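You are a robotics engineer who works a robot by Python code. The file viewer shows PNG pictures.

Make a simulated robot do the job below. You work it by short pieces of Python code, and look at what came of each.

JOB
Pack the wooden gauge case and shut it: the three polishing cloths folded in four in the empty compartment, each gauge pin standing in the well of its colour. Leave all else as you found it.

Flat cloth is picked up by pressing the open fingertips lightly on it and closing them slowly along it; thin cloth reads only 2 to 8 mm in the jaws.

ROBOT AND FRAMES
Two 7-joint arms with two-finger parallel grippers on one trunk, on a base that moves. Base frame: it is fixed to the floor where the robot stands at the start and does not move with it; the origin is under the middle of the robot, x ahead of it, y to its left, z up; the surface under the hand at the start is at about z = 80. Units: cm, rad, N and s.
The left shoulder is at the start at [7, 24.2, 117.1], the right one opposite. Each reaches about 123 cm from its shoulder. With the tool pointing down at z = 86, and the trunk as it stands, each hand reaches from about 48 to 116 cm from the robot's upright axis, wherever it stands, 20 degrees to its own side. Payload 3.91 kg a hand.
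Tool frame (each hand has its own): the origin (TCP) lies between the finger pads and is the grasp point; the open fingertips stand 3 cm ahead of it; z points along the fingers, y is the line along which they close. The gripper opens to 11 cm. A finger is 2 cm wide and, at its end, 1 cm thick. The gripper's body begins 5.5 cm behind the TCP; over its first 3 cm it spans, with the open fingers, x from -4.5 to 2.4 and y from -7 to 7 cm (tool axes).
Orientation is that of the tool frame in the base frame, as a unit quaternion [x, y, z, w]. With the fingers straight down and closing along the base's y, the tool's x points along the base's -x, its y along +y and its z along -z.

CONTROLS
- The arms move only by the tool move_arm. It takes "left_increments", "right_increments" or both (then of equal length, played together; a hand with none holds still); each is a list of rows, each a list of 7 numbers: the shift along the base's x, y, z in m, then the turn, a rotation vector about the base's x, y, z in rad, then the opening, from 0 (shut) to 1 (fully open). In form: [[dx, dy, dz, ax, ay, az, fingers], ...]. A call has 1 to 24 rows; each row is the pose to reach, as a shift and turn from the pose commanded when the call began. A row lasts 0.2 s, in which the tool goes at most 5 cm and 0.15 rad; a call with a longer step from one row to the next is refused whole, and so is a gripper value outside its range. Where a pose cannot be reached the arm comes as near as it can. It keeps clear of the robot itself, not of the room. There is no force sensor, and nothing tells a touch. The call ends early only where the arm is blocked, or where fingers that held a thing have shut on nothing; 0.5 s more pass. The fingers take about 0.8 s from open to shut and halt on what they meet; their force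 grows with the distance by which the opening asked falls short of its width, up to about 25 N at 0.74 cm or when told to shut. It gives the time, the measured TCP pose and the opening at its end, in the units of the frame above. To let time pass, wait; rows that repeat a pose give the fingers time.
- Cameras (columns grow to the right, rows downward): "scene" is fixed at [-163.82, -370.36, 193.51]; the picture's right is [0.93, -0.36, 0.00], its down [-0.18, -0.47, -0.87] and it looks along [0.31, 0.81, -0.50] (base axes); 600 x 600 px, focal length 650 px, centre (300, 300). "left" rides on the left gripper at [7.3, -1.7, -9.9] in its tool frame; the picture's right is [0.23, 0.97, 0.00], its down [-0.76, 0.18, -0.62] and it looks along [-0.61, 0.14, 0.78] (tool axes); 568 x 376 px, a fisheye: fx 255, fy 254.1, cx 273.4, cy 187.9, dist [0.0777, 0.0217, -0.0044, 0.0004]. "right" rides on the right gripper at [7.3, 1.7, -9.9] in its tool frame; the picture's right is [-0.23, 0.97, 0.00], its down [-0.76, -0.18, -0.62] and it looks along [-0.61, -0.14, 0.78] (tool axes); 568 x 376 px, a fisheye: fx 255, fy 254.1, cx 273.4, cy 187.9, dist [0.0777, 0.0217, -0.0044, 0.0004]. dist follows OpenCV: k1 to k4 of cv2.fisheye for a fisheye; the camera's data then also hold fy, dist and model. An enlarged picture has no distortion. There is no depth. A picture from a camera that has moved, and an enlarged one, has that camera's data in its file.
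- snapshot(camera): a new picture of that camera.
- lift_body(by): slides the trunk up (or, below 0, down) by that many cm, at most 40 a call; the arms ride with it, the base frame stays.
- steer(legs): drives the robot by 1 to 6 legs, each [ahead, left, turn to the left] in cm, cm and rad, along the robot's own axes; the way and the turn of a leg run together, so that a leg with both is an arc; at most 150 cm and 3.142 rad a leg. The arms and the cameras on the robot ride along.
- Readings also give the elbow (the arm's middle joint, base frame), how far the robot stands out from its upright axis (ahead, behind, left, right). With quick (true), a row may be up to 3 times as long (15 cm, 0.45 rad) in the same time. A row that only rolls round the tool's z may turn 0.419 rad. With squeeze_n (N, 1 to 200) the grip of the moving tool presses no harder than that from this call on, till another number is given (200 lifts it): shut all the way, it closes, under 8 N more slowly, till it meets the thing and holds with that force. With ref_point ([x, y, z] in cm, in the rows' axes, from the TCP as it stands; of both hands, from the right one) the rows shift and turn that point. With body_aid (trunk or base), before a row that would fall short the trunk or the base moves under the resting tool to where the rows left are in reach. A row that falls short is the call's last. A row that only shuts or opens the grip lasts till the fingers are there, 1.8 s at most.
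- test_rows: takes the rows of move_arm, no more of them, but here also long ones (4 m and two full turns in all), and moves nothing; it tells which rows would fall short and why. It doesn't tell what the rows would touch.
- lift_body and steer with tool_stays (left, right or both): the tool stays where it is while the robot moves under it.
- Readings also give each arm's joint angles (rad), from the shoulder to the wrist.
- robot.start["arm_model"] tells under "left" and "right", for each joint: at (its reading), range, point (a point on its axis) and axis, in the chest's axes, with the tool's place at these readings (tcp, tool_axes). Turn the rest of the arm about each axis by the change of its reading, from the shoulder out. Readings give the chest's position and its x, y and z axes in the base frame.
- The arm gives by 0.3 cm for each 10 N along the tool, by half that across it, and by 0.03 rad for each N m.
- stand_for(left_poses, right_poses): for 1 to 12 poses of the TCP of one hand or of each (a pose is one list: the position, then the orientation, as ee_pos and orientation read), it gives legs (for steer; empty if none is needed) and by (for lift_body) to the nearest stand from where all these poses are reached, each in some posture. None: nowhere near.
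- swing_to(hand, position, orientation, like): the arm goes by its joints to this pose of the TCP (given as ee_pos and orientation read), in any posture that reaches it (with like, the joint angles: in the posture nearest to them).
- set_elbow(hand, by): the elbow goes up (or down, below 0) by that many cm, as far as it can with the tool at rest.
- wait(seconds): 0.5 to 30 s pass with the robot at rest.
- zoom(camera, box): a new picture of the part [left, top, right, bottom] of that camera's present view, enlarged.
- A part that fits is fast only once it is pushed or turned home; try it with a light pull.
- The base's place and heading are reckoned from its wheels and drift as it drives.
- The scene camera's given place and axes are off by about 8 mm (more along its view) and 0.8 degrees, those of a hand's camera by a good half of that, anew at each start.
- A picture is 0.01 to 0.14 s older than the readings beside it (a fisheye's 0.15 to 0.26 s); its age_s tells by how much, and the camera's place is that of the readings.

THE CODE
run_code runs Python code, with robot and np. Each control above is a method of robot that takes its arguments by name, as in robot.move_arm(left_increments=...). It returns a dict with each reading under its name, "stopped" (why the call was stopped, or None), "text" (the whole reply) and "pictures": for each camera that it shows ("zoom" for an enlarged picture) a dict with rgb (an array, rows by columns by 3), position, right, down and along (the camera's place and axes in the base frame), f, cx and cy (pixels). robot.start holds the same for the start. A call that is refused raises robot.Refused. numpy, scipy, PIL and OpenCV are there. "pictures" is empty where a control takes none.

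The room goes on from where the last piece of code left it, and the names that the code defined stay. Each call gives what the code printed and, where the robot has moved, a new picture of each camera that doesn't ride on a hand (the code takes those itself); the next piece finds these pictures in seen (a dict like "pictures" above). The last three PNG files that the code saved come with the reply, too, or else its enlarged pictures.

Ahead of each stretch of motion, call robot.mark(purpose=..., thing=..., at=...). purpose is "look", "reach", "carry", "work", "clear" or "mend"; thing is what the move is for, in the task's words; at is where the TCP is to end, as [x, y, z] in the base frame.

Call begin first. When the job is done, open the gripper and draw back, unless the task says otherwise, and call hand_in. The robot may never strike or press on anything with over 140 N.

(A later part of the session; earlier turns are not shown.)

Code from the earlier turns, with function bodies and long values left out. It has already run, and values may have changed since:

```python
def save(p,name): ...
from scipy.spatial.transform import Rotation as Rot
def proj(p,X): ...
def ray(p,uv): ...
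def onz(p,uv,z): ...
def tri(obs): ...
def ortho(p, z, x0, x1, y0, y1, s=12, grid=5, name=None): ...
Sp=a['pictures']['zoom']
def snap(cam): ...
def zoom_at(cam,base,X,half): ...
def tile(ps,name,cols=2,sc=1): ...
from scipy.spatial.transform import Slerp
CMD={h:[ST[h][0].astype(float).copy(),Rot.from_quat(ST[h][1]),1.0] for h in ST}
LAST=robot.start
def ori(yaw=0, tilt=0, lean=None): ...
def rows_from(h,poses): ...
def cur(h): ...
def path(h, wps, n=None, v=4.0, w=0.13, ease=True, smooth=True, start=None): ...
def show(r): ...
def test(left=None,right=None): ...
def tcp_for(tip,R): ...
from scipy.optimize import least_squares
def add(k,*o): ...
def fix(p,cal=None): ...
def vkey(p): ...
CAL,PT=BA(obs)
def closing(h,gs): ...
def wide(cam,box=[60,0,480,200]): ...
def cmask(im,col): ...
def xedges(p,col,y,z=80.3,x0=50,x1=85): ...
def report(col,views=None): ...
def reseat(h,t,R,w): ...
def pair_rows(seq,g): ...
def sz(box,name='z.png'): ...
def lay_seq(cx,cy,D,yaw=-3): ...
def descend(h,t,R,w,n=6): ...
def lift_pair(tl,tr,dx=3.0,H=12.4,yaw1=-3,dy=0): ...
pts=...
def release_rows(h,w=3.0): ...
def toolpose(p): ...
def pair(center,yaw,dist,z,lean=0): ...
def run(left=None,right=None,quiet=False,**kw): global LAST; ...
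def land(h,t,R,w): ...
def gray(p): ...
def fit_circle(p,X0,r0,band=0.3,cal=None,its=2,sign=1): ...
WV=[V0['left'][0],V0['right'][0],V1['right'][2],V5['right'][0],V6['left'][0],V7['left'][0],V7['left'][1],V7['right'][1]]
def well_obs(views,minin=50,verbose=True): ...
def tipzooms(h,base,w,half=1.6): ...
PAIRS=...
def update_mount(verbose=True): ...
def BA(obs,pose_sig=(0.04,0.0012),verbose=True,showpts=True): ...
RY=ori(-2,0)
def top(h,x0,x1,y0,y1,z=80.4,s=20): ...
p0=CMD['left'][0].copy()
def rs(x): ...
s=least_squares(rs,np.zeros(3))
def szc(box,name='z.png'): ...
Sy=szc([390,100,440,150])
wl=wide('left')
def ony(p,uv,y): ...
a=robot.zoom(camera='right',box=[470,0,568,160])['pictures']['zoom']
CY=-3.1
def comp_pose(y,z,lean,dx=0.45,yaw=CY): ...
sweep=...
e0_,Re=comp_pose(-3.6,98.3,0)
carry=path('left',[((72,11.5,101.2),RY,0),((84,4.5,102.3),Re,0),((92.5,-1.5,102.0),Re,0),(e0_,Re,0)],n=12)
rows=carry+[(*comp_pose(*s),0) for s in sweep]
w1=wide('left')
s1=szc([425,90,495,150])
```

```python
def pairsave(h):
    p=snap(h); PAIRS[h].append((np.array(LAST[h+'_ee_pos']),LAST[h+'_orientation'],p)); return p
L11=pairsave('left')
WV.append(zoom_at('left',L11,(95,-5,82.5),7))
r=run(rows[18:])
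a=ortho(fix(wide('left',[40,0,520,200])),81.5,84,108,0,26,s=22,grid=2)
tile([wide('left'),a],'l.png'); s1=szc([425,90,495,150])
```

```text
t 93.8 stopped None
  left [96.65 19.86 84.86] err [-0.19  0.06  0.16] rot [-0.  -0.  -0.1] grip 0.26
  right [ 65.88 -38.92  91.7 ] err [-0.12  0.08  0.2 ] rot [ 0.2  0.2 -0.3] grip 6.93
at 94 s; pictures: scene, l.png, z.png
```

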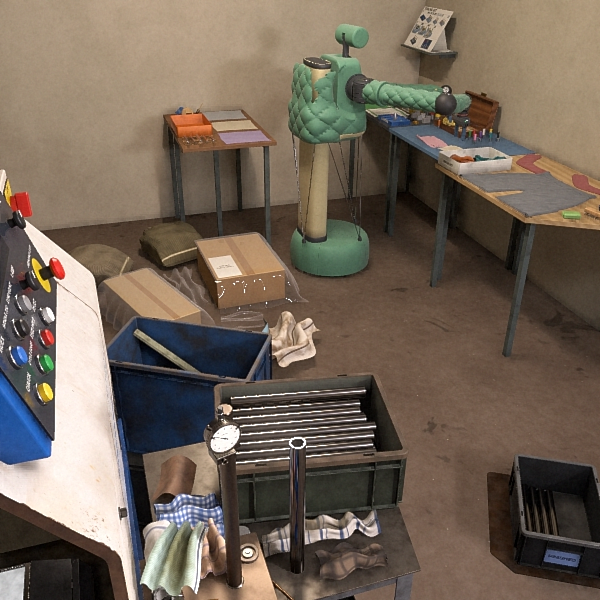

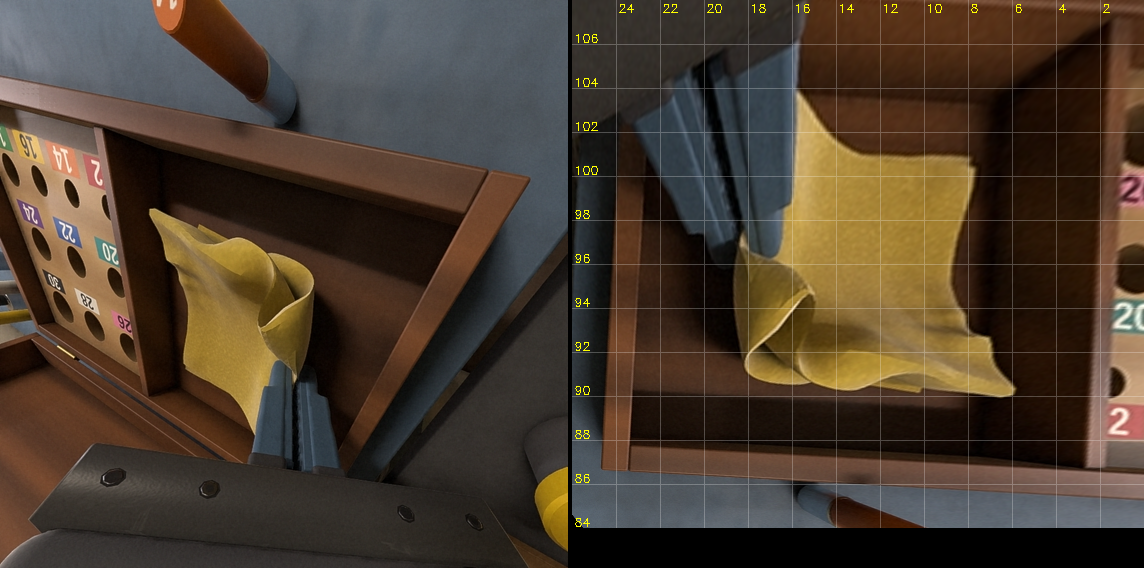

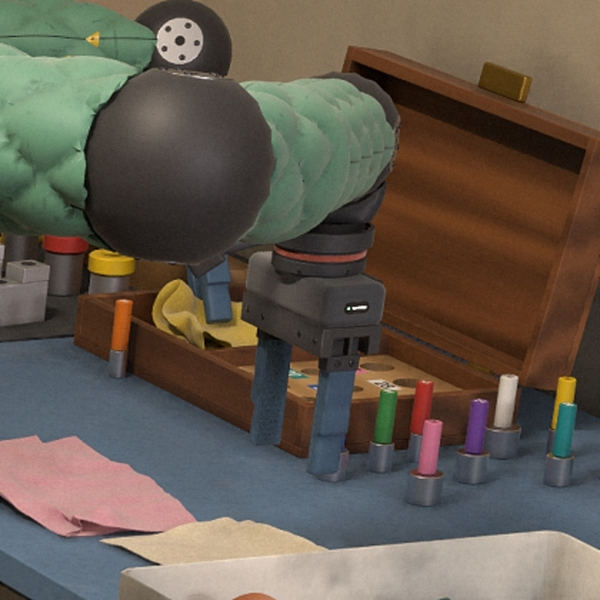

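```python
p,R,g=cur('left'); zt=R.as_matrix()[:,2]
rows=[(p-zt*0.1,R,1.0),(p-zt*1.0,R,1.9),(p-zt*2.8,R,2.4),(p-zt*5.2,R,2.6),(p-zt*7.2,R,2.6)]
robot.mark(purpose='clear',thing='yellow polishing cloth',at=[float(v) for v in rows[-1][0]])
r=run(rows)
wl=wide('left',[40,0,520,200])
a=ortho(fix(wl),81.5,84,108,0,26,s=22,grid=2)
tile([zoom_at('left',snap('left'),(96,14,82),11),a],'l.png'); s1=szc([430,105,470,140])
```

```text
t 95.3 stopped None
  left [96.94 23.41 91.12] err [-0.09  0.02  0.19] rot [ 0.1  0.2 -0. ] grip 2.42
  right [ 65.87 -38.95  91.7 ] err [-0.13  0.05  0.2 ] rot [ 0.2  0.2 -0.3] grip 6.93
at 95 s; pictures: scene, l.png, z.png
```

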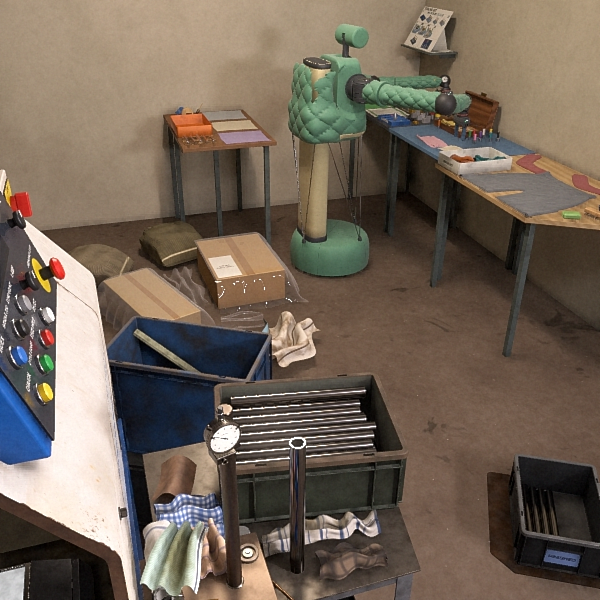

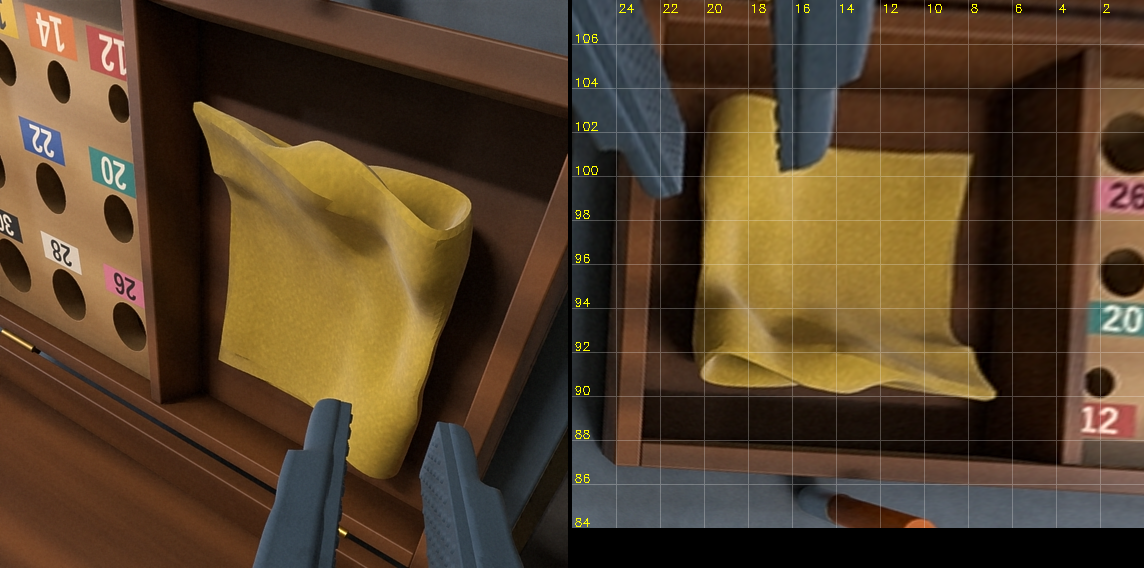

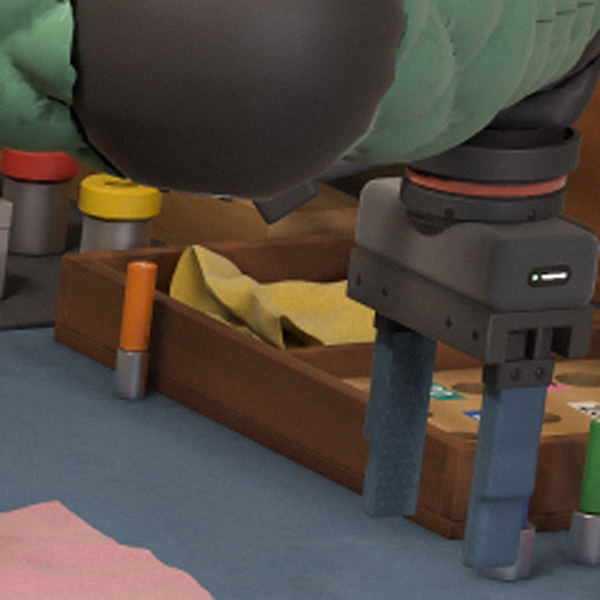

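```python
RB=ori(-2,0)
pa=np.array([65.4,-38.95,88.5])
robot.mark(purpose='reach',thing='beige polishing cloth',at=[float(v) for v in pa])
Sl=Slerp([0,1],Rot.concatenate([CMD['left'][1],RB]))
a=path('left',[((88,14,95.5),Sl(0.45),4),((74,-14,95),RB,6),(pa,RB,6)],n=21)
b=path('right',[((72,-48,98),None,None),((88,-55,101),None,4.0)],n=11)
r=run(a,b)
L12=pairsave('left'); R12=pairsave('right')
a=top('left',54,76,-55,-23); tile([a,R12],'l.png')
```

```text
t 99.9 stopped None
  left [ 65.24 -38.94  88.66] err [-0.16  0.01  0.16] rot [ 0.2 -0.   0.1] grip 6.05
  right [ 87.92 -54.9  101.16] err [-0.08  0.1   0.16] rot [-0.  -0.1  0.3] grip 3.94
at 100 s; pictures: scene, l.png
```

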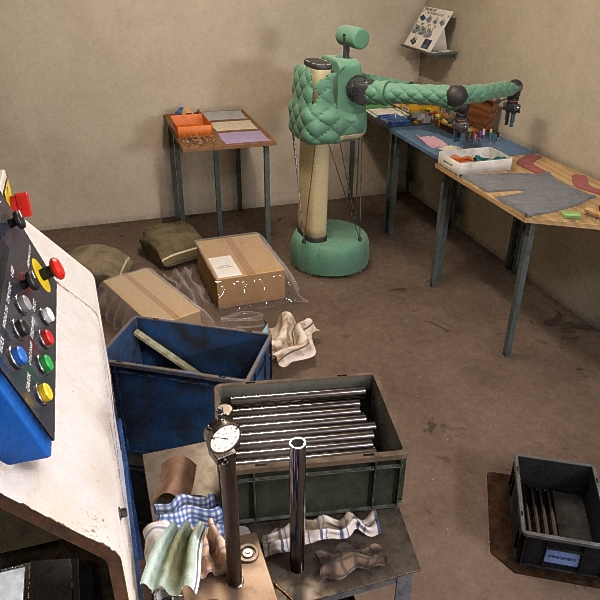

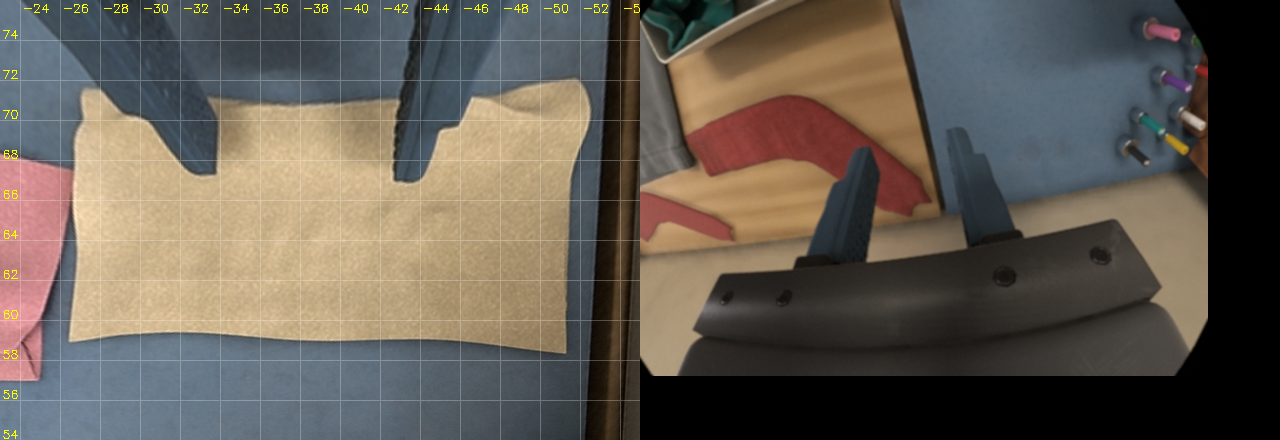

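```python
V12={'right':[zoom_at('right',R12,(99,-22,85),7)]}
t2=np.array([65.0+0.15,-39.1,79.8])
robot.mark(purpose='reach',thing='beige polishing cloth',at=[float(v) for v in tcp_for(t2,RB)])
r=run(descend('left',t2,RB,6.0))
robot.mark(purpose='work',thing='beige polishing cloth',at=[float(v) for v in CMD['left'][0]])
r=run(closing('left',[5.6,5.2,4.8,4.4,4.0]))
b=top('left',54,76,-55,-23)
tile([b,wide('left')],'l.png'); tile(V12['right'],'r.png',cols=1)
```

```text
t 101.1 stopped None
  left [ 64.97 -39.1   83.13] err [-0.18  0.    0.33] rot [ 0.1 -0.   0.1] grip 6.05
  right [ 87.88 -54.91 101.2 ] err [-0.12  0.09  0.2 ] rot [ 0.1 -0.1  0.3] grip 3.94
t 103.3 stopped None
  left [ 65.01 -39.09  83.13] err [-0.14  0.01  0.33] rot [ 0.1 -0.1 -0.1] grip 3.94
  right [ 87.9  -54.94 101.16] err [-0.1   0.06  0.16] rot [ 0.1 -0.1  0.3] grip 3.94
at 103 s; pictures: scene, l.png, r.png
```

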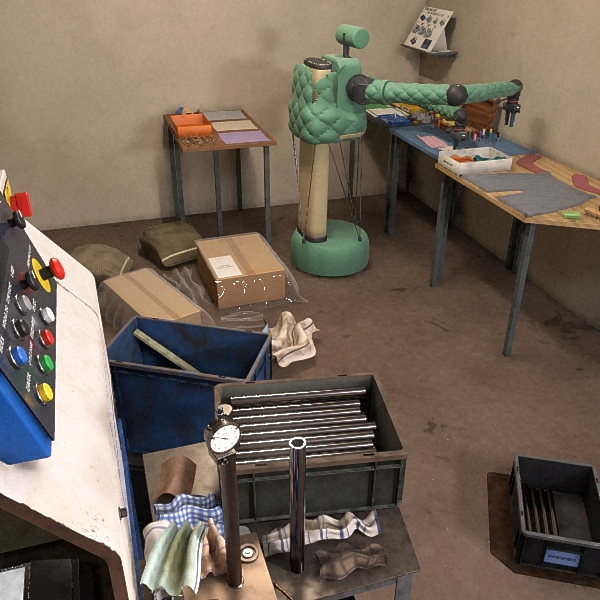

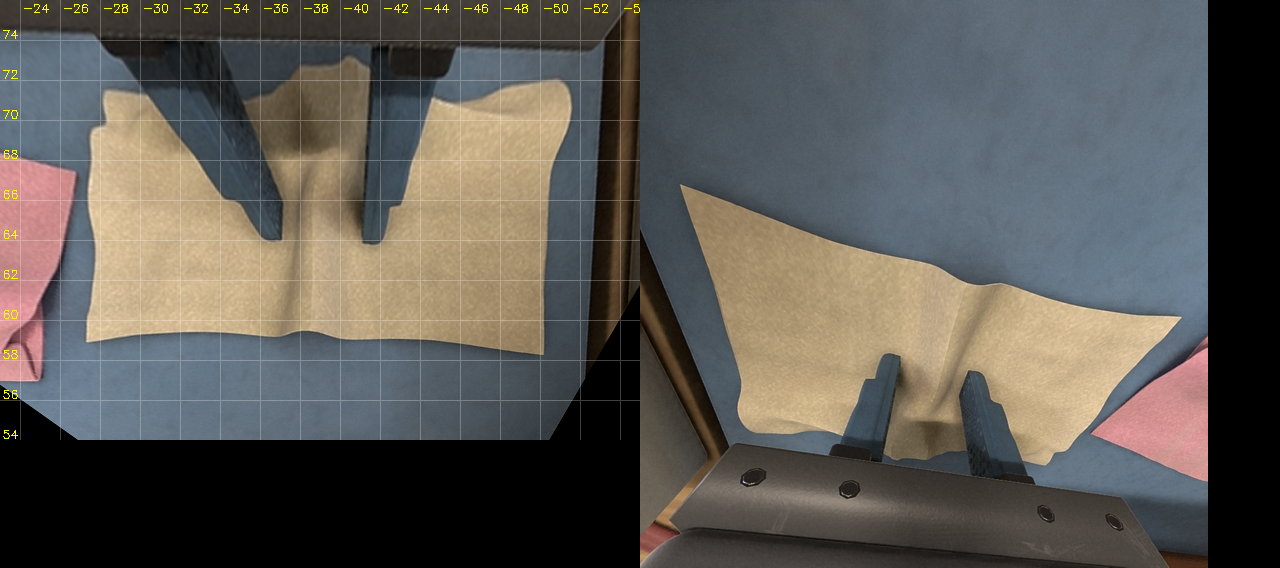

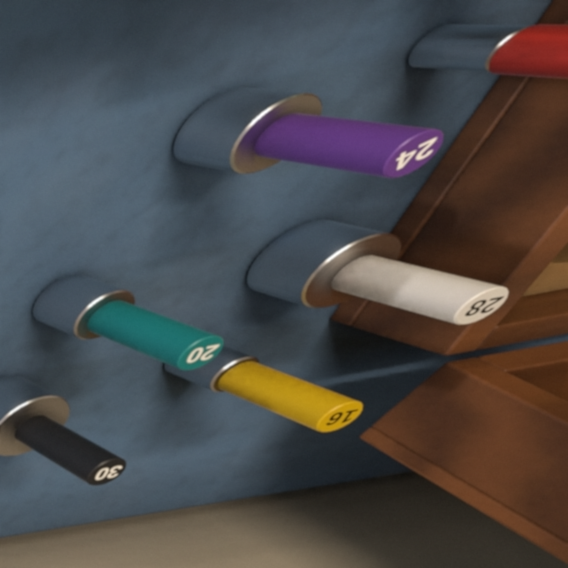

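```python
r=run(closing('left',[3.55,3.1,2.65,2.2,1.75,1.3,0.7,0]))
b=top('left',54,76,-55,-23)
tile([b,wide('left')],'l.png')
```

```text
t 106.5 stopped None
  left [ 64.97 -39.07  83.15] err [-0.18  0.03  0.35] rot [-0.  -0.1 -0.1] grip 0.32
  right [ 87.89 -54.93 101.17] err [-0.11  0.07  0.17] rot [ 0.1 -0.1  0.3] grip 3.94
at 107 s; pictures: scene, l.png
```

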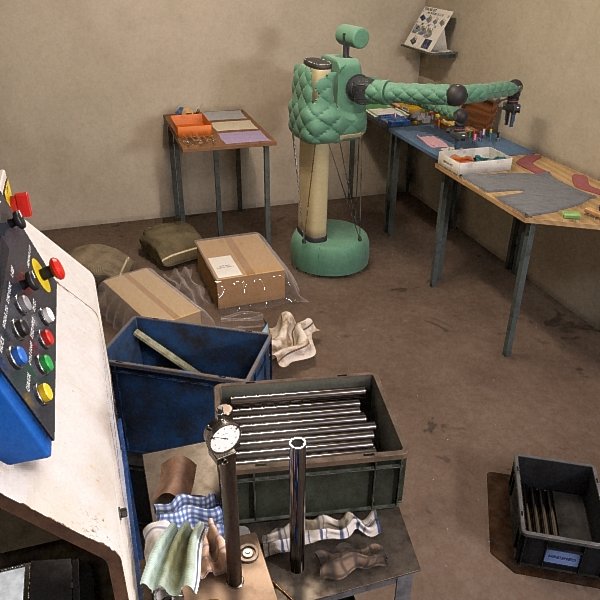

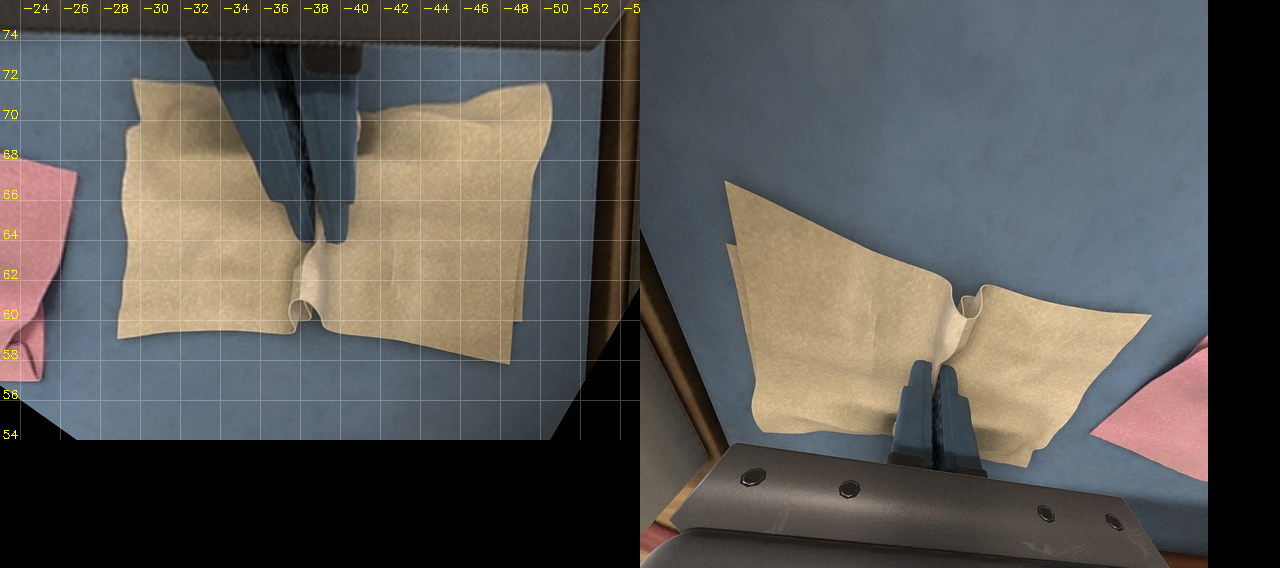

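```python
p0=CMD['left'][0].copy()
rows=[(p0+np.array([dx,dx,dz]),RB,0) for dx,dz in [(0,0.6),(0,1.9),(0,3.6),(0.1,5.5),(0.3,7.5),(0.6,9.5),(1.0,11.5),(1.5,13.2),(1.9,14.2)]]
robot.mark(purpose='carry',thing='beige polishing cloth',at=[float(v) for v in rows[-1][0]])
r=run(rows)
wl=wide('left'); Sy=szc([435,110,485,160]); tile([wl,Sy],'l.png')
```

```text
t 108.9 stopped None
  left [ 66.88 -37.22  97.15] err [-0.17 -0.02  0.15] rot [ 0.   0.  -0.1] grip 0.29
  right [ 87.91 -54.94 101.15] err [-0.09  0.06  0.15] rot [ 0.1 -0.1  0.3] grip 3.94
at 109 s; pictures: scene, z.png, l.png
```

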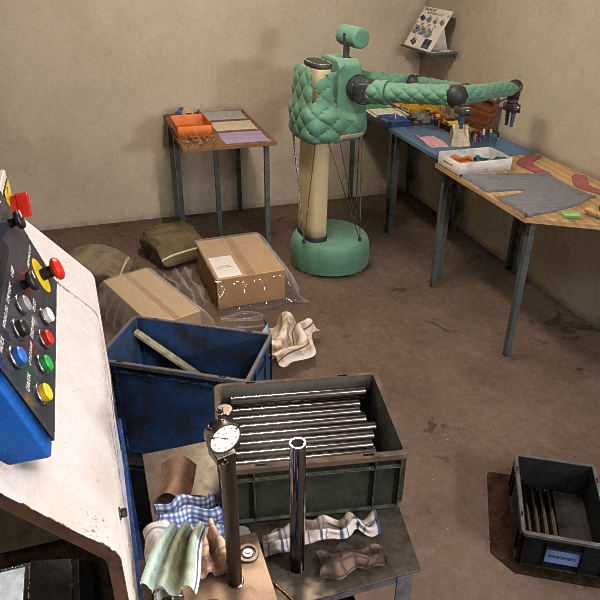

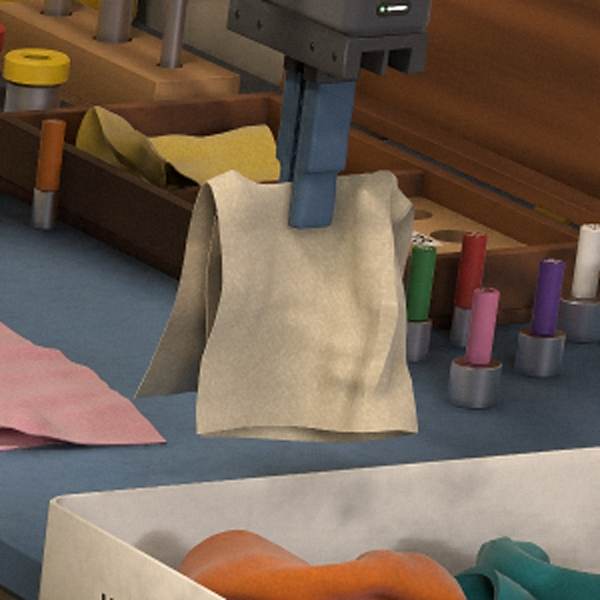

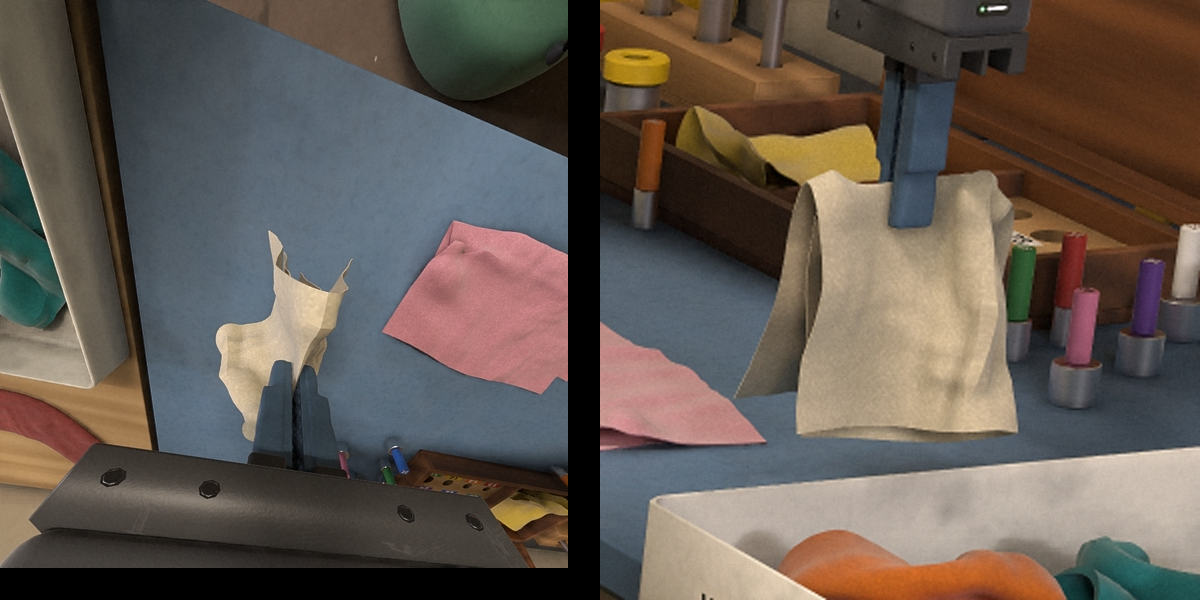

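```python
tip=np.array(LAST['left_ee_pos'])-[0,0,3]
for n_,u,v in(('left near',(352,258),(135,398)),('right near',(270,230),(197,435)),('right far',(218,330),(417,432)),('top near',(332,290),(232,171))):
    X,e=tri([(fix(wl),u),(fix(Sy),v)]); print(n_,(X-tip).round(1),np.round(e,2))
print((ony(fix(Sy),(392,172),-37.5)-tip).round(1),(ony(fix(Sy),(413,212),-39)-tip).round(1))
print(ony(fix(Sy),(95,107),19).round(1),ony(fix(Sy),(272,127),18).round(1))
```

```text
left near [-6.   3.8 -9.2] [0.11 0.11]
right near [-6.5 -2.8 -9.3] [0.08 0.08]
right far [ 2.8 -7.  -9.3] [0.75 0.75]
top near [-5.3  0.   3.1] [0.67 0.67]
[ 4.8 -0.3  2.3] [ 5.3 -1.8  0.6]
[90.8 19.  85.4] [102.3  18.   83.6]
at 109 s; pictures: none, as the robot has not moved
```

```python
sweep=[(-3.4,95.6,0),(-2.1,93.4,0),(-0.1,91.6,0),(2.3,90.4,1),(4.8,89.6,4),(7.3,88.9,8),(9.8,88.2,12),(12.1,87.3,16),(14.2,86.2,20),(15.9,85.1,24),(17.2,84.1,28),(17.9,83.4,31),(18.2,83.1,33)]
e0_,Re=comp_pose(-4.3,97.6,0,dx=1.0)
carry=path('left',[((73,-31,101),RB,0),((85,-19,102),Re,0),((93,-8.5,102),Re,0),(e0_,Re,0)],n=14)
rows=carry+[(*comp_pose(*s,dx=1.0),0) for s in sweep]
robot.mark(purpose='carry',thing='beige polishing cloth',at=[float(v) for v in rows[-1][0]])
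r=run(rows[:20])
w1=wide('left'); s1=szc([430,100,480,145])
tile([w1,s1],'r.png')
```

```text
t 114.0 stopped None
  left [96.61  7.74 92.02] err [-0.13  0.02  0.15] rot [-0.   0.2 -0.1] grip 0.29
  right [ 87.86 -54.96 101.18] err [-0.14  0.04  0.18] rot [ 0.1 -0.1  0.3] grip 3.94
at 114 s; pictures: scene, z.png, r.png
```

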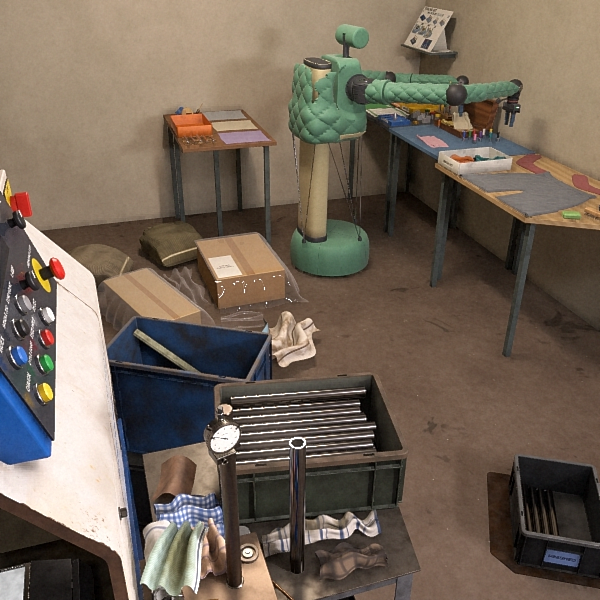

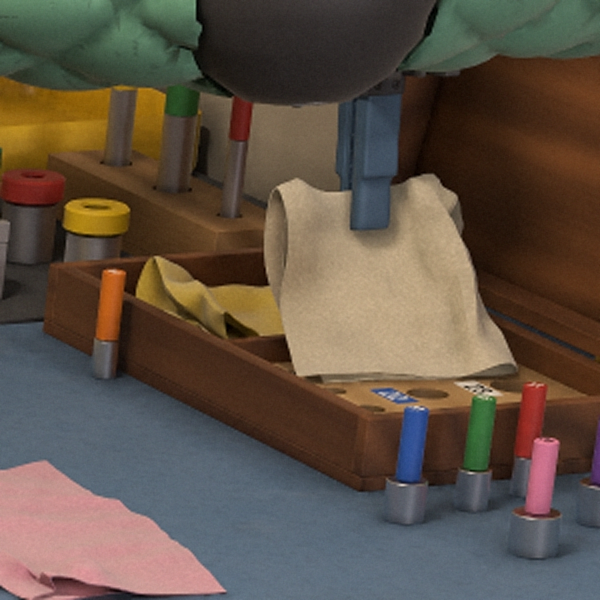

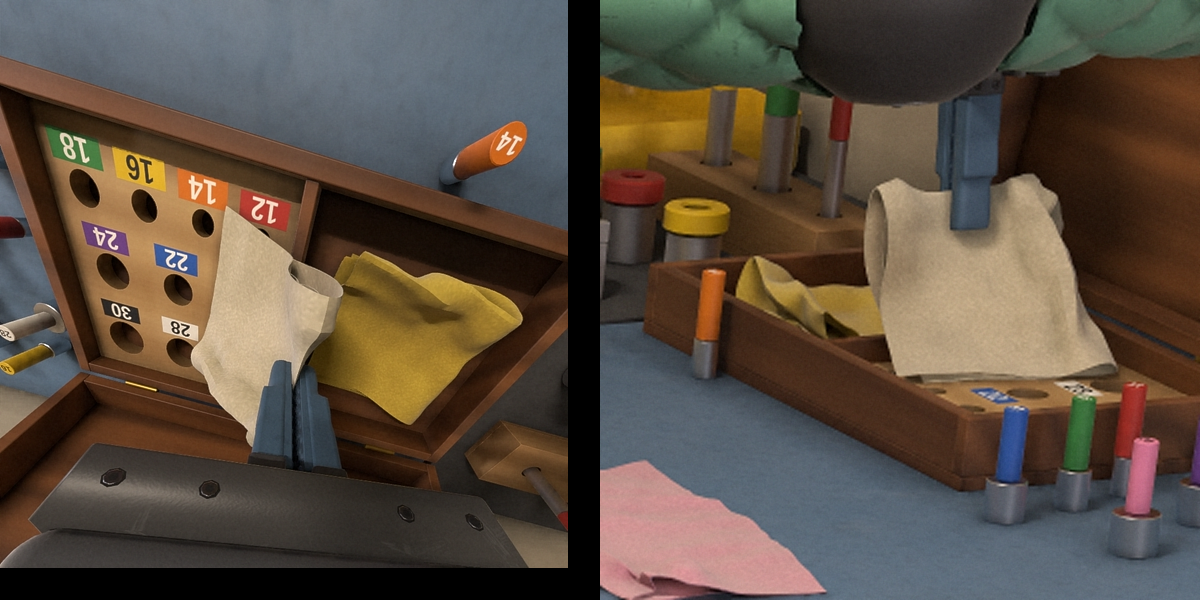

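```python
r=run(rows[20:])
a=ortho(fix(wide('left',[40,0,520,200])),82.3,84,108,0,26,s=22,grid=2)
tile([wide('left'),a],'l.png'); s1=szc([430,100,480,145])
```

```text
t 115.6 stopped None
  left [97.21 19.87 85.76] err [-0.18  0.04  0.14] rot [ 0.2 -0.  -0.1] grip 0.29
  right [ 87.91 -54.94 101.13] err [-0.09  0.06  0.13] rot [ 0.1 -0.1  0.3] grip 3.94
at 116 s; pictures: scene, l.png, z.png
```

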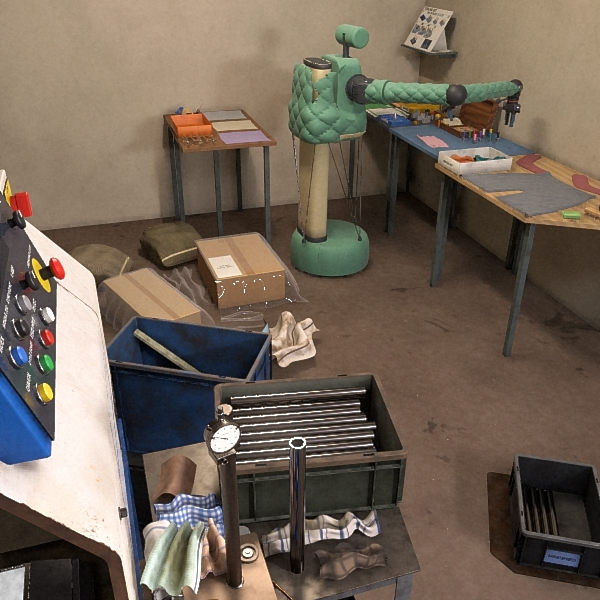

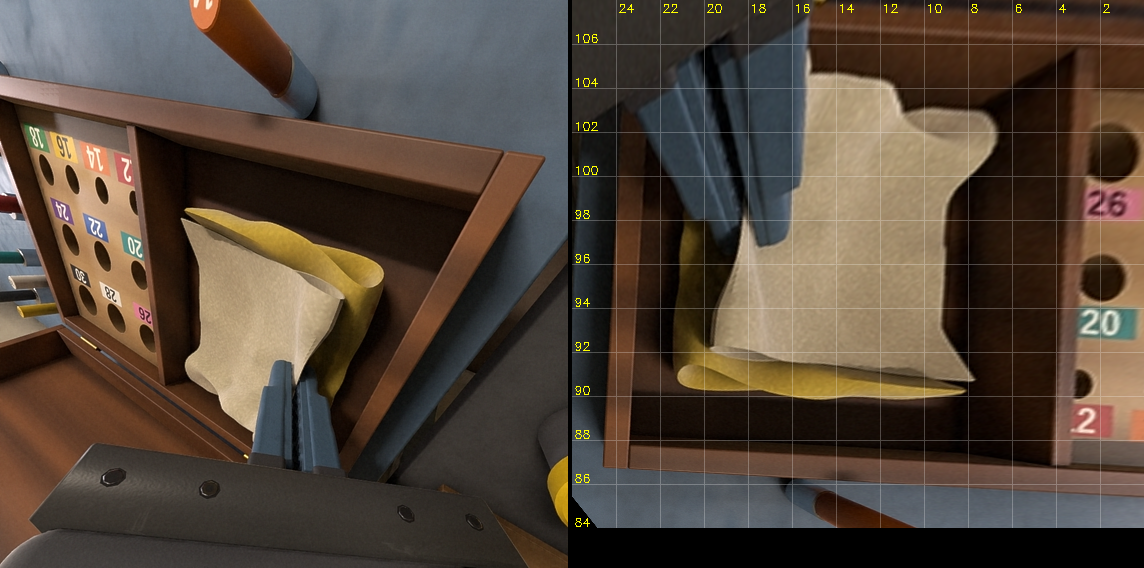

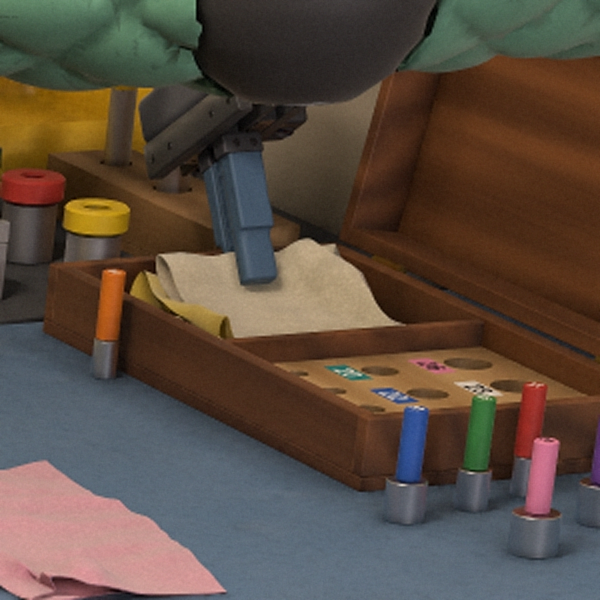

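```python
p,R,g=cur('left'); zt=R.as_matrix()[:,2]
rows=[(p-zt*0.1,R,1.0),(p-zt*1.0,R,1.9),(p-zt*2.8,R,2.4),(p-zt*5.2,R,2.6)]
robot.mark(purpose='clear',thing='beige polishing cloth',at=[float(v) for v in rows[-1][0]])
r=run(rows)
wl=wide('left',[40,0,520,200])
a=ortho(fix(wl),82.5,84,108,0,26,s=22,grid=2)
tile([zoom_at('left',snap('left'),(96,14,82),11),a],'r.png')
RP=ori(-7,0); pa=np.array([63.8,-13.0,89.5])
robot.mark(purpose='reach',thing='pink polishing cloth',at=[float(v) for v in pa])
Sl=Slerp([0,1],Rot.concatenate([CMD['left'][1],RP]))
r=run(path('left',[((91,18,95),Sl(0.25),3.5),((75,-1,95),Sl(0.9),6),(pa,RP,6)],n=15))
L13=pairsave('left')
a=top('left',52,76,-29,3); tile([a,wide('left')],'l.png'); s1=szc([430,100,480,145])
```

```text
t 117.6 stopped None
  left [97.42 22.7  90.14] err [-0.12  0.04  0.16] rot [-0.1  0.3 -0.1] grip 2.67
  right [ 87.9  -54.92 101.15] err [-0.1   0.08  0.15] rot [ 0.1 -0.1  0.3] grip 3.94
t 121.2 stopped None
  left [ 63.59 -12.96  89.65] err [-0.21  0.04  0.15] rot [-0.   0.   0.1] grip 5.97
  right [ 87.91 -54.9  101.16] err [-0.09  0.1   0.16] rot [ 0.1 -0.1  0.3] grip 3.94
at 121 s; pictures: scene, r.png, l.png, z.png
```

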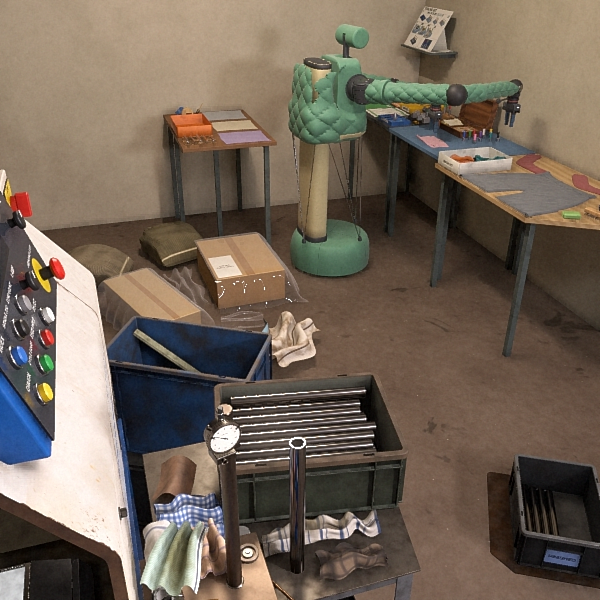

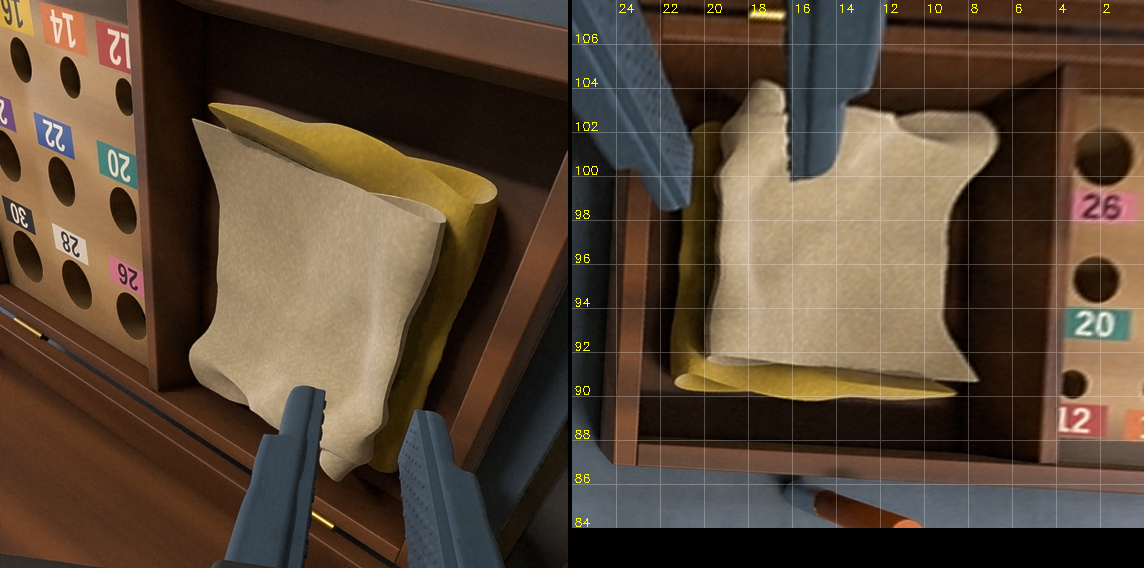

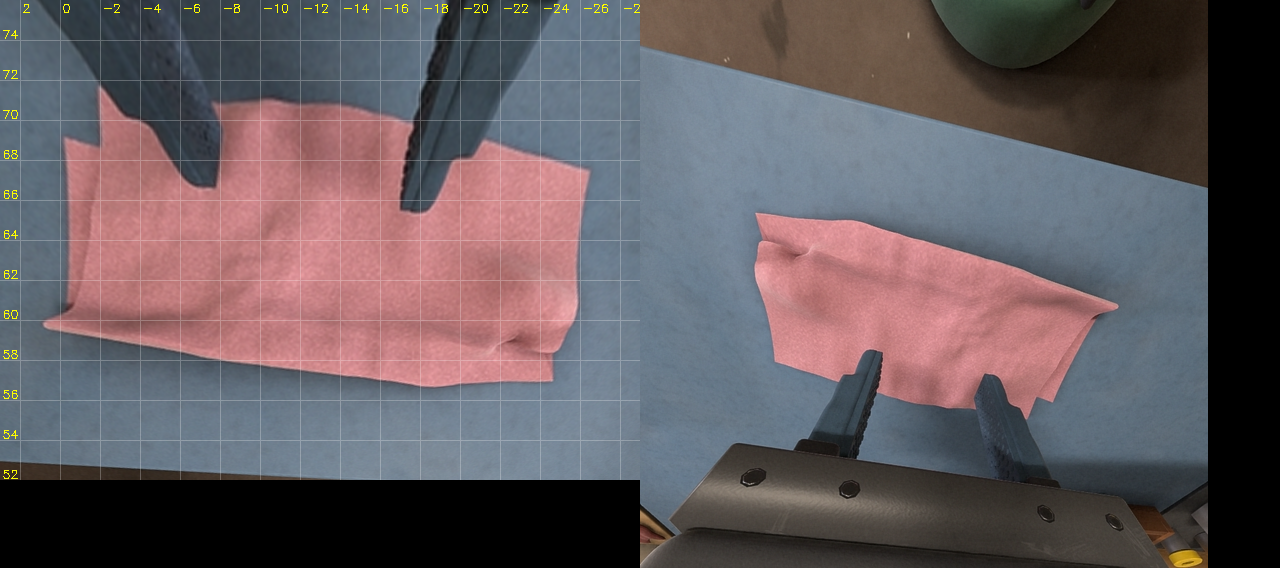

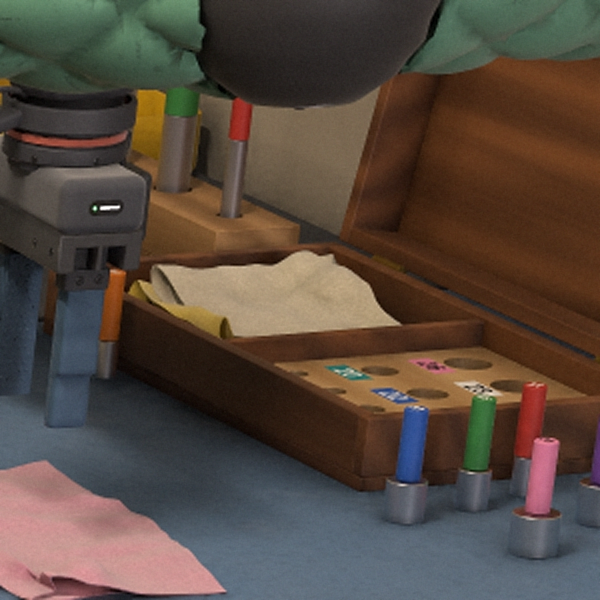

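```python
RP=ori(-6,0)
t2=np.array([63.5+0.17,-13.15,79.8])
robot.mark(purpose='reach',thing='pink polishing cloth',at=[float(v) for v in tcp_for(t2,RP)])
r=run(descend('left',t2,RP,6.0))
robot.mark(purpose='work',thing='pink polishing cloth',at=[float(v) for v in CMD['left'][0]])
r=run(closing('left',[5.6,5.2,4.8,4.4,4.0]))
b=top('left',52,76,-29,3)
tile([b,wide('left')],'l.png')
```

```text
t 122.5 stopped None
  left [ 63.52 -13.16  83.13] err [-0.15 -0.01  0.33] rot [0.1 0.2 0.2] grip 5.97
  right [ 87.88 -54.92 101.2 ] err [-0.12  0.08  0.2 ] rot [ 0.1 -0.1  0.3] grip 3.94
t 124.7 stopped None
  left [ 63.53 -13.17  83.13] err [-0.14 -0.02  0.33] rot [0.1 0.2 0.2] grip 3.95
  right [ 87.91 -54.93 101.15] err [-0.09  0.07  0.15] rot [ 0.1 -0.1  0.3] grip 3.94
at 125 s; pictures: scene, l.png
```

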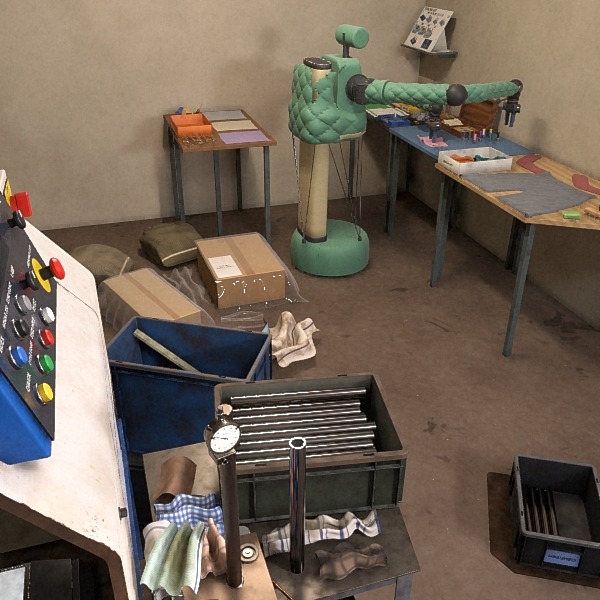

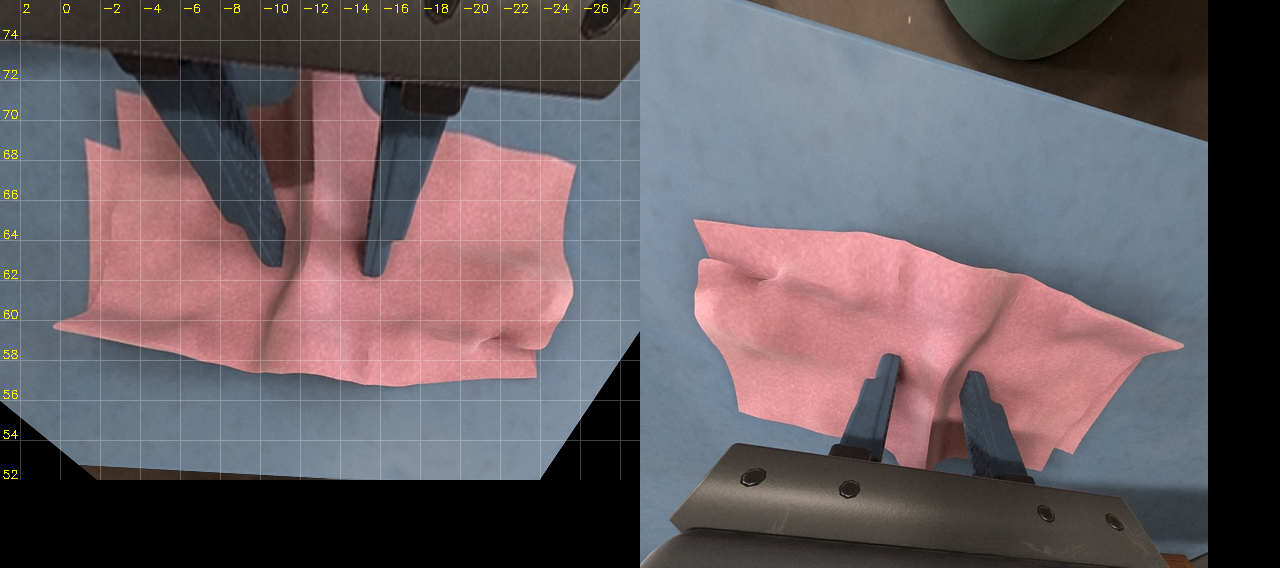

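```python
r=run(closing('left',[3.55,3.1,2.65,2.2,1.75,1.3,0.7,0]))
b=top('left',52,76,-29,3)
tile([b,wide('left')],'l.png')
```

```text
t 132.9 stopped None
  left [ 63.52 -13.14  83.14] err [-0.15  0.01  0.34] rot [-0.  -0.1  0.2] grip 0.67
  right [ 87.9  -54.93 101.16] err [-0.1   0.07  0.16] rot [ 0.1 -0.1  0.3] grip 3.94
at 133 s; pictures: scene, l.png
```

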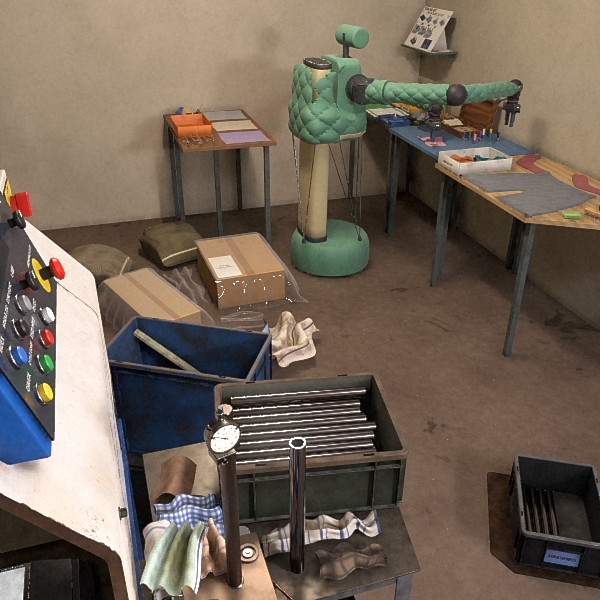

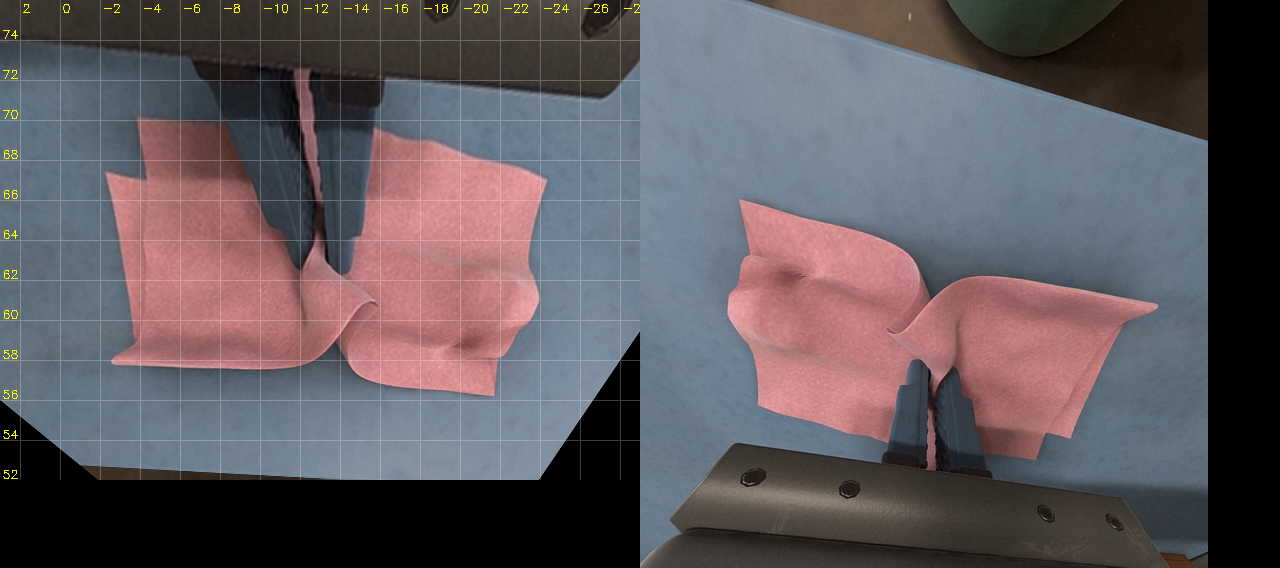

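```python
p0=CMD['left'][0].copy()
rows=[(p0+np.array([dx,dx*0.3,dz]),RP,0) for dx,dz in [(0,0.6),(0,1.9),(0,3.6),(0.1,5.5),(0.3,7.5),(0.6,9.5),(1.0,11.5),(1.5,13.2),(1.9,14.2)]]
robot.mark(purpose='carry',thing='pink polishing cloth',at=[float(v) for v in rows[-1][0]])
r=run(rows)
wl=wide('left'); Sy=szc([410,105,460,155]); tile([wl,Sy],'l.png')
```

```text
t 135.1 stopped None
  left [ 65.43 -12.55  97.14] err [-0.14  0.03  0.14] rot [ 0.1 -0.   0.2] grip 0.26
  right [ 87.91 -54.94 101.15] err [-0.09  0.06  0.15] rot [ 0.1 -0.1  0.3] grip 3.94
at 136 s; pictures: scene, z.png, l.png
```

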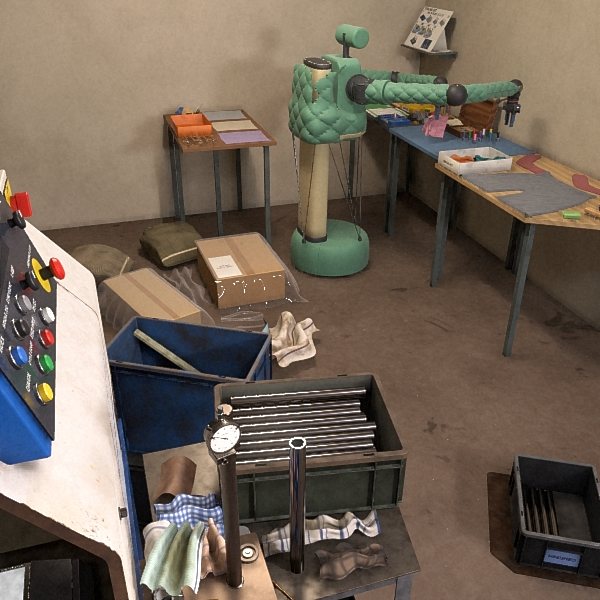

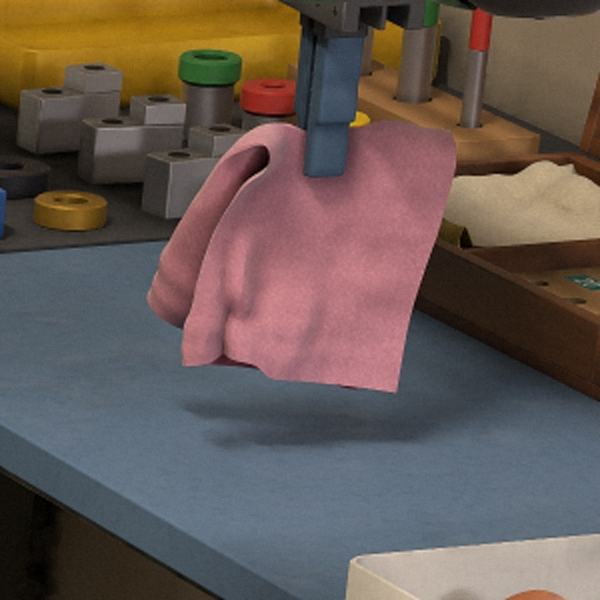

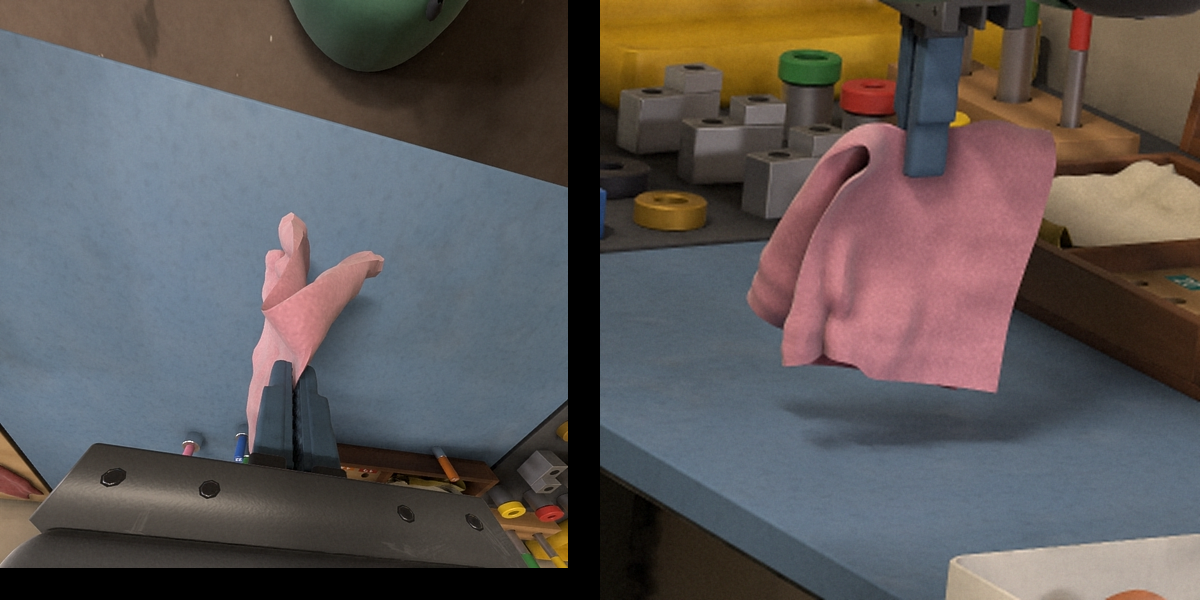

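```python
tip=np.array(LAST['left_ee_pos'])-[0,0,3]
for n_,u,v in(('left near',(383,262),(148,295)),('right near',(290,213),(183,365)),('top near',(262,312),(268,148))):
    X,e=tri([(fix(wl),u),(fix(Sy),v)]); print(n_,(X-tip).round(1),np.round(e,2))
for dy in(-3,-1.5,0): print(dy,(ony(fix(Sy),(455,132),tip[1]+dy)-tip).round(1),(ony(fix(Sy),(398,392),tip[1]+dy)-tip).round(1))
print(ony(fix(s1),(157,265),19.5).round(1),ony(fix(s1),(325,252),18).round(1),ony(fix(s1),(240,266),18.5).round(1))
```

```text
left near [-5.9  5.9 -7.3] [0.05 0.05]
right near [-7.8 -1.1 -9.1] [0.02 0.02]
top near [-4.4 -1.8  2.1] [0.01 0.01]
-3 [ 6.2 -3.   2.4] [  4.5  -3.  -11.2]
-1.5 [ 7.2 -1.5  2. ] [  5.5  -1.5 -11.6]
0 [ 8.2 -0.   1.6] [  6.5  -0.  -12.1]
[91.3 19.5 84.8] [101.6  18.   85.1] [96.3 18.5 84.6]
at 136 s; pictures: none, as the robot has not moved
```

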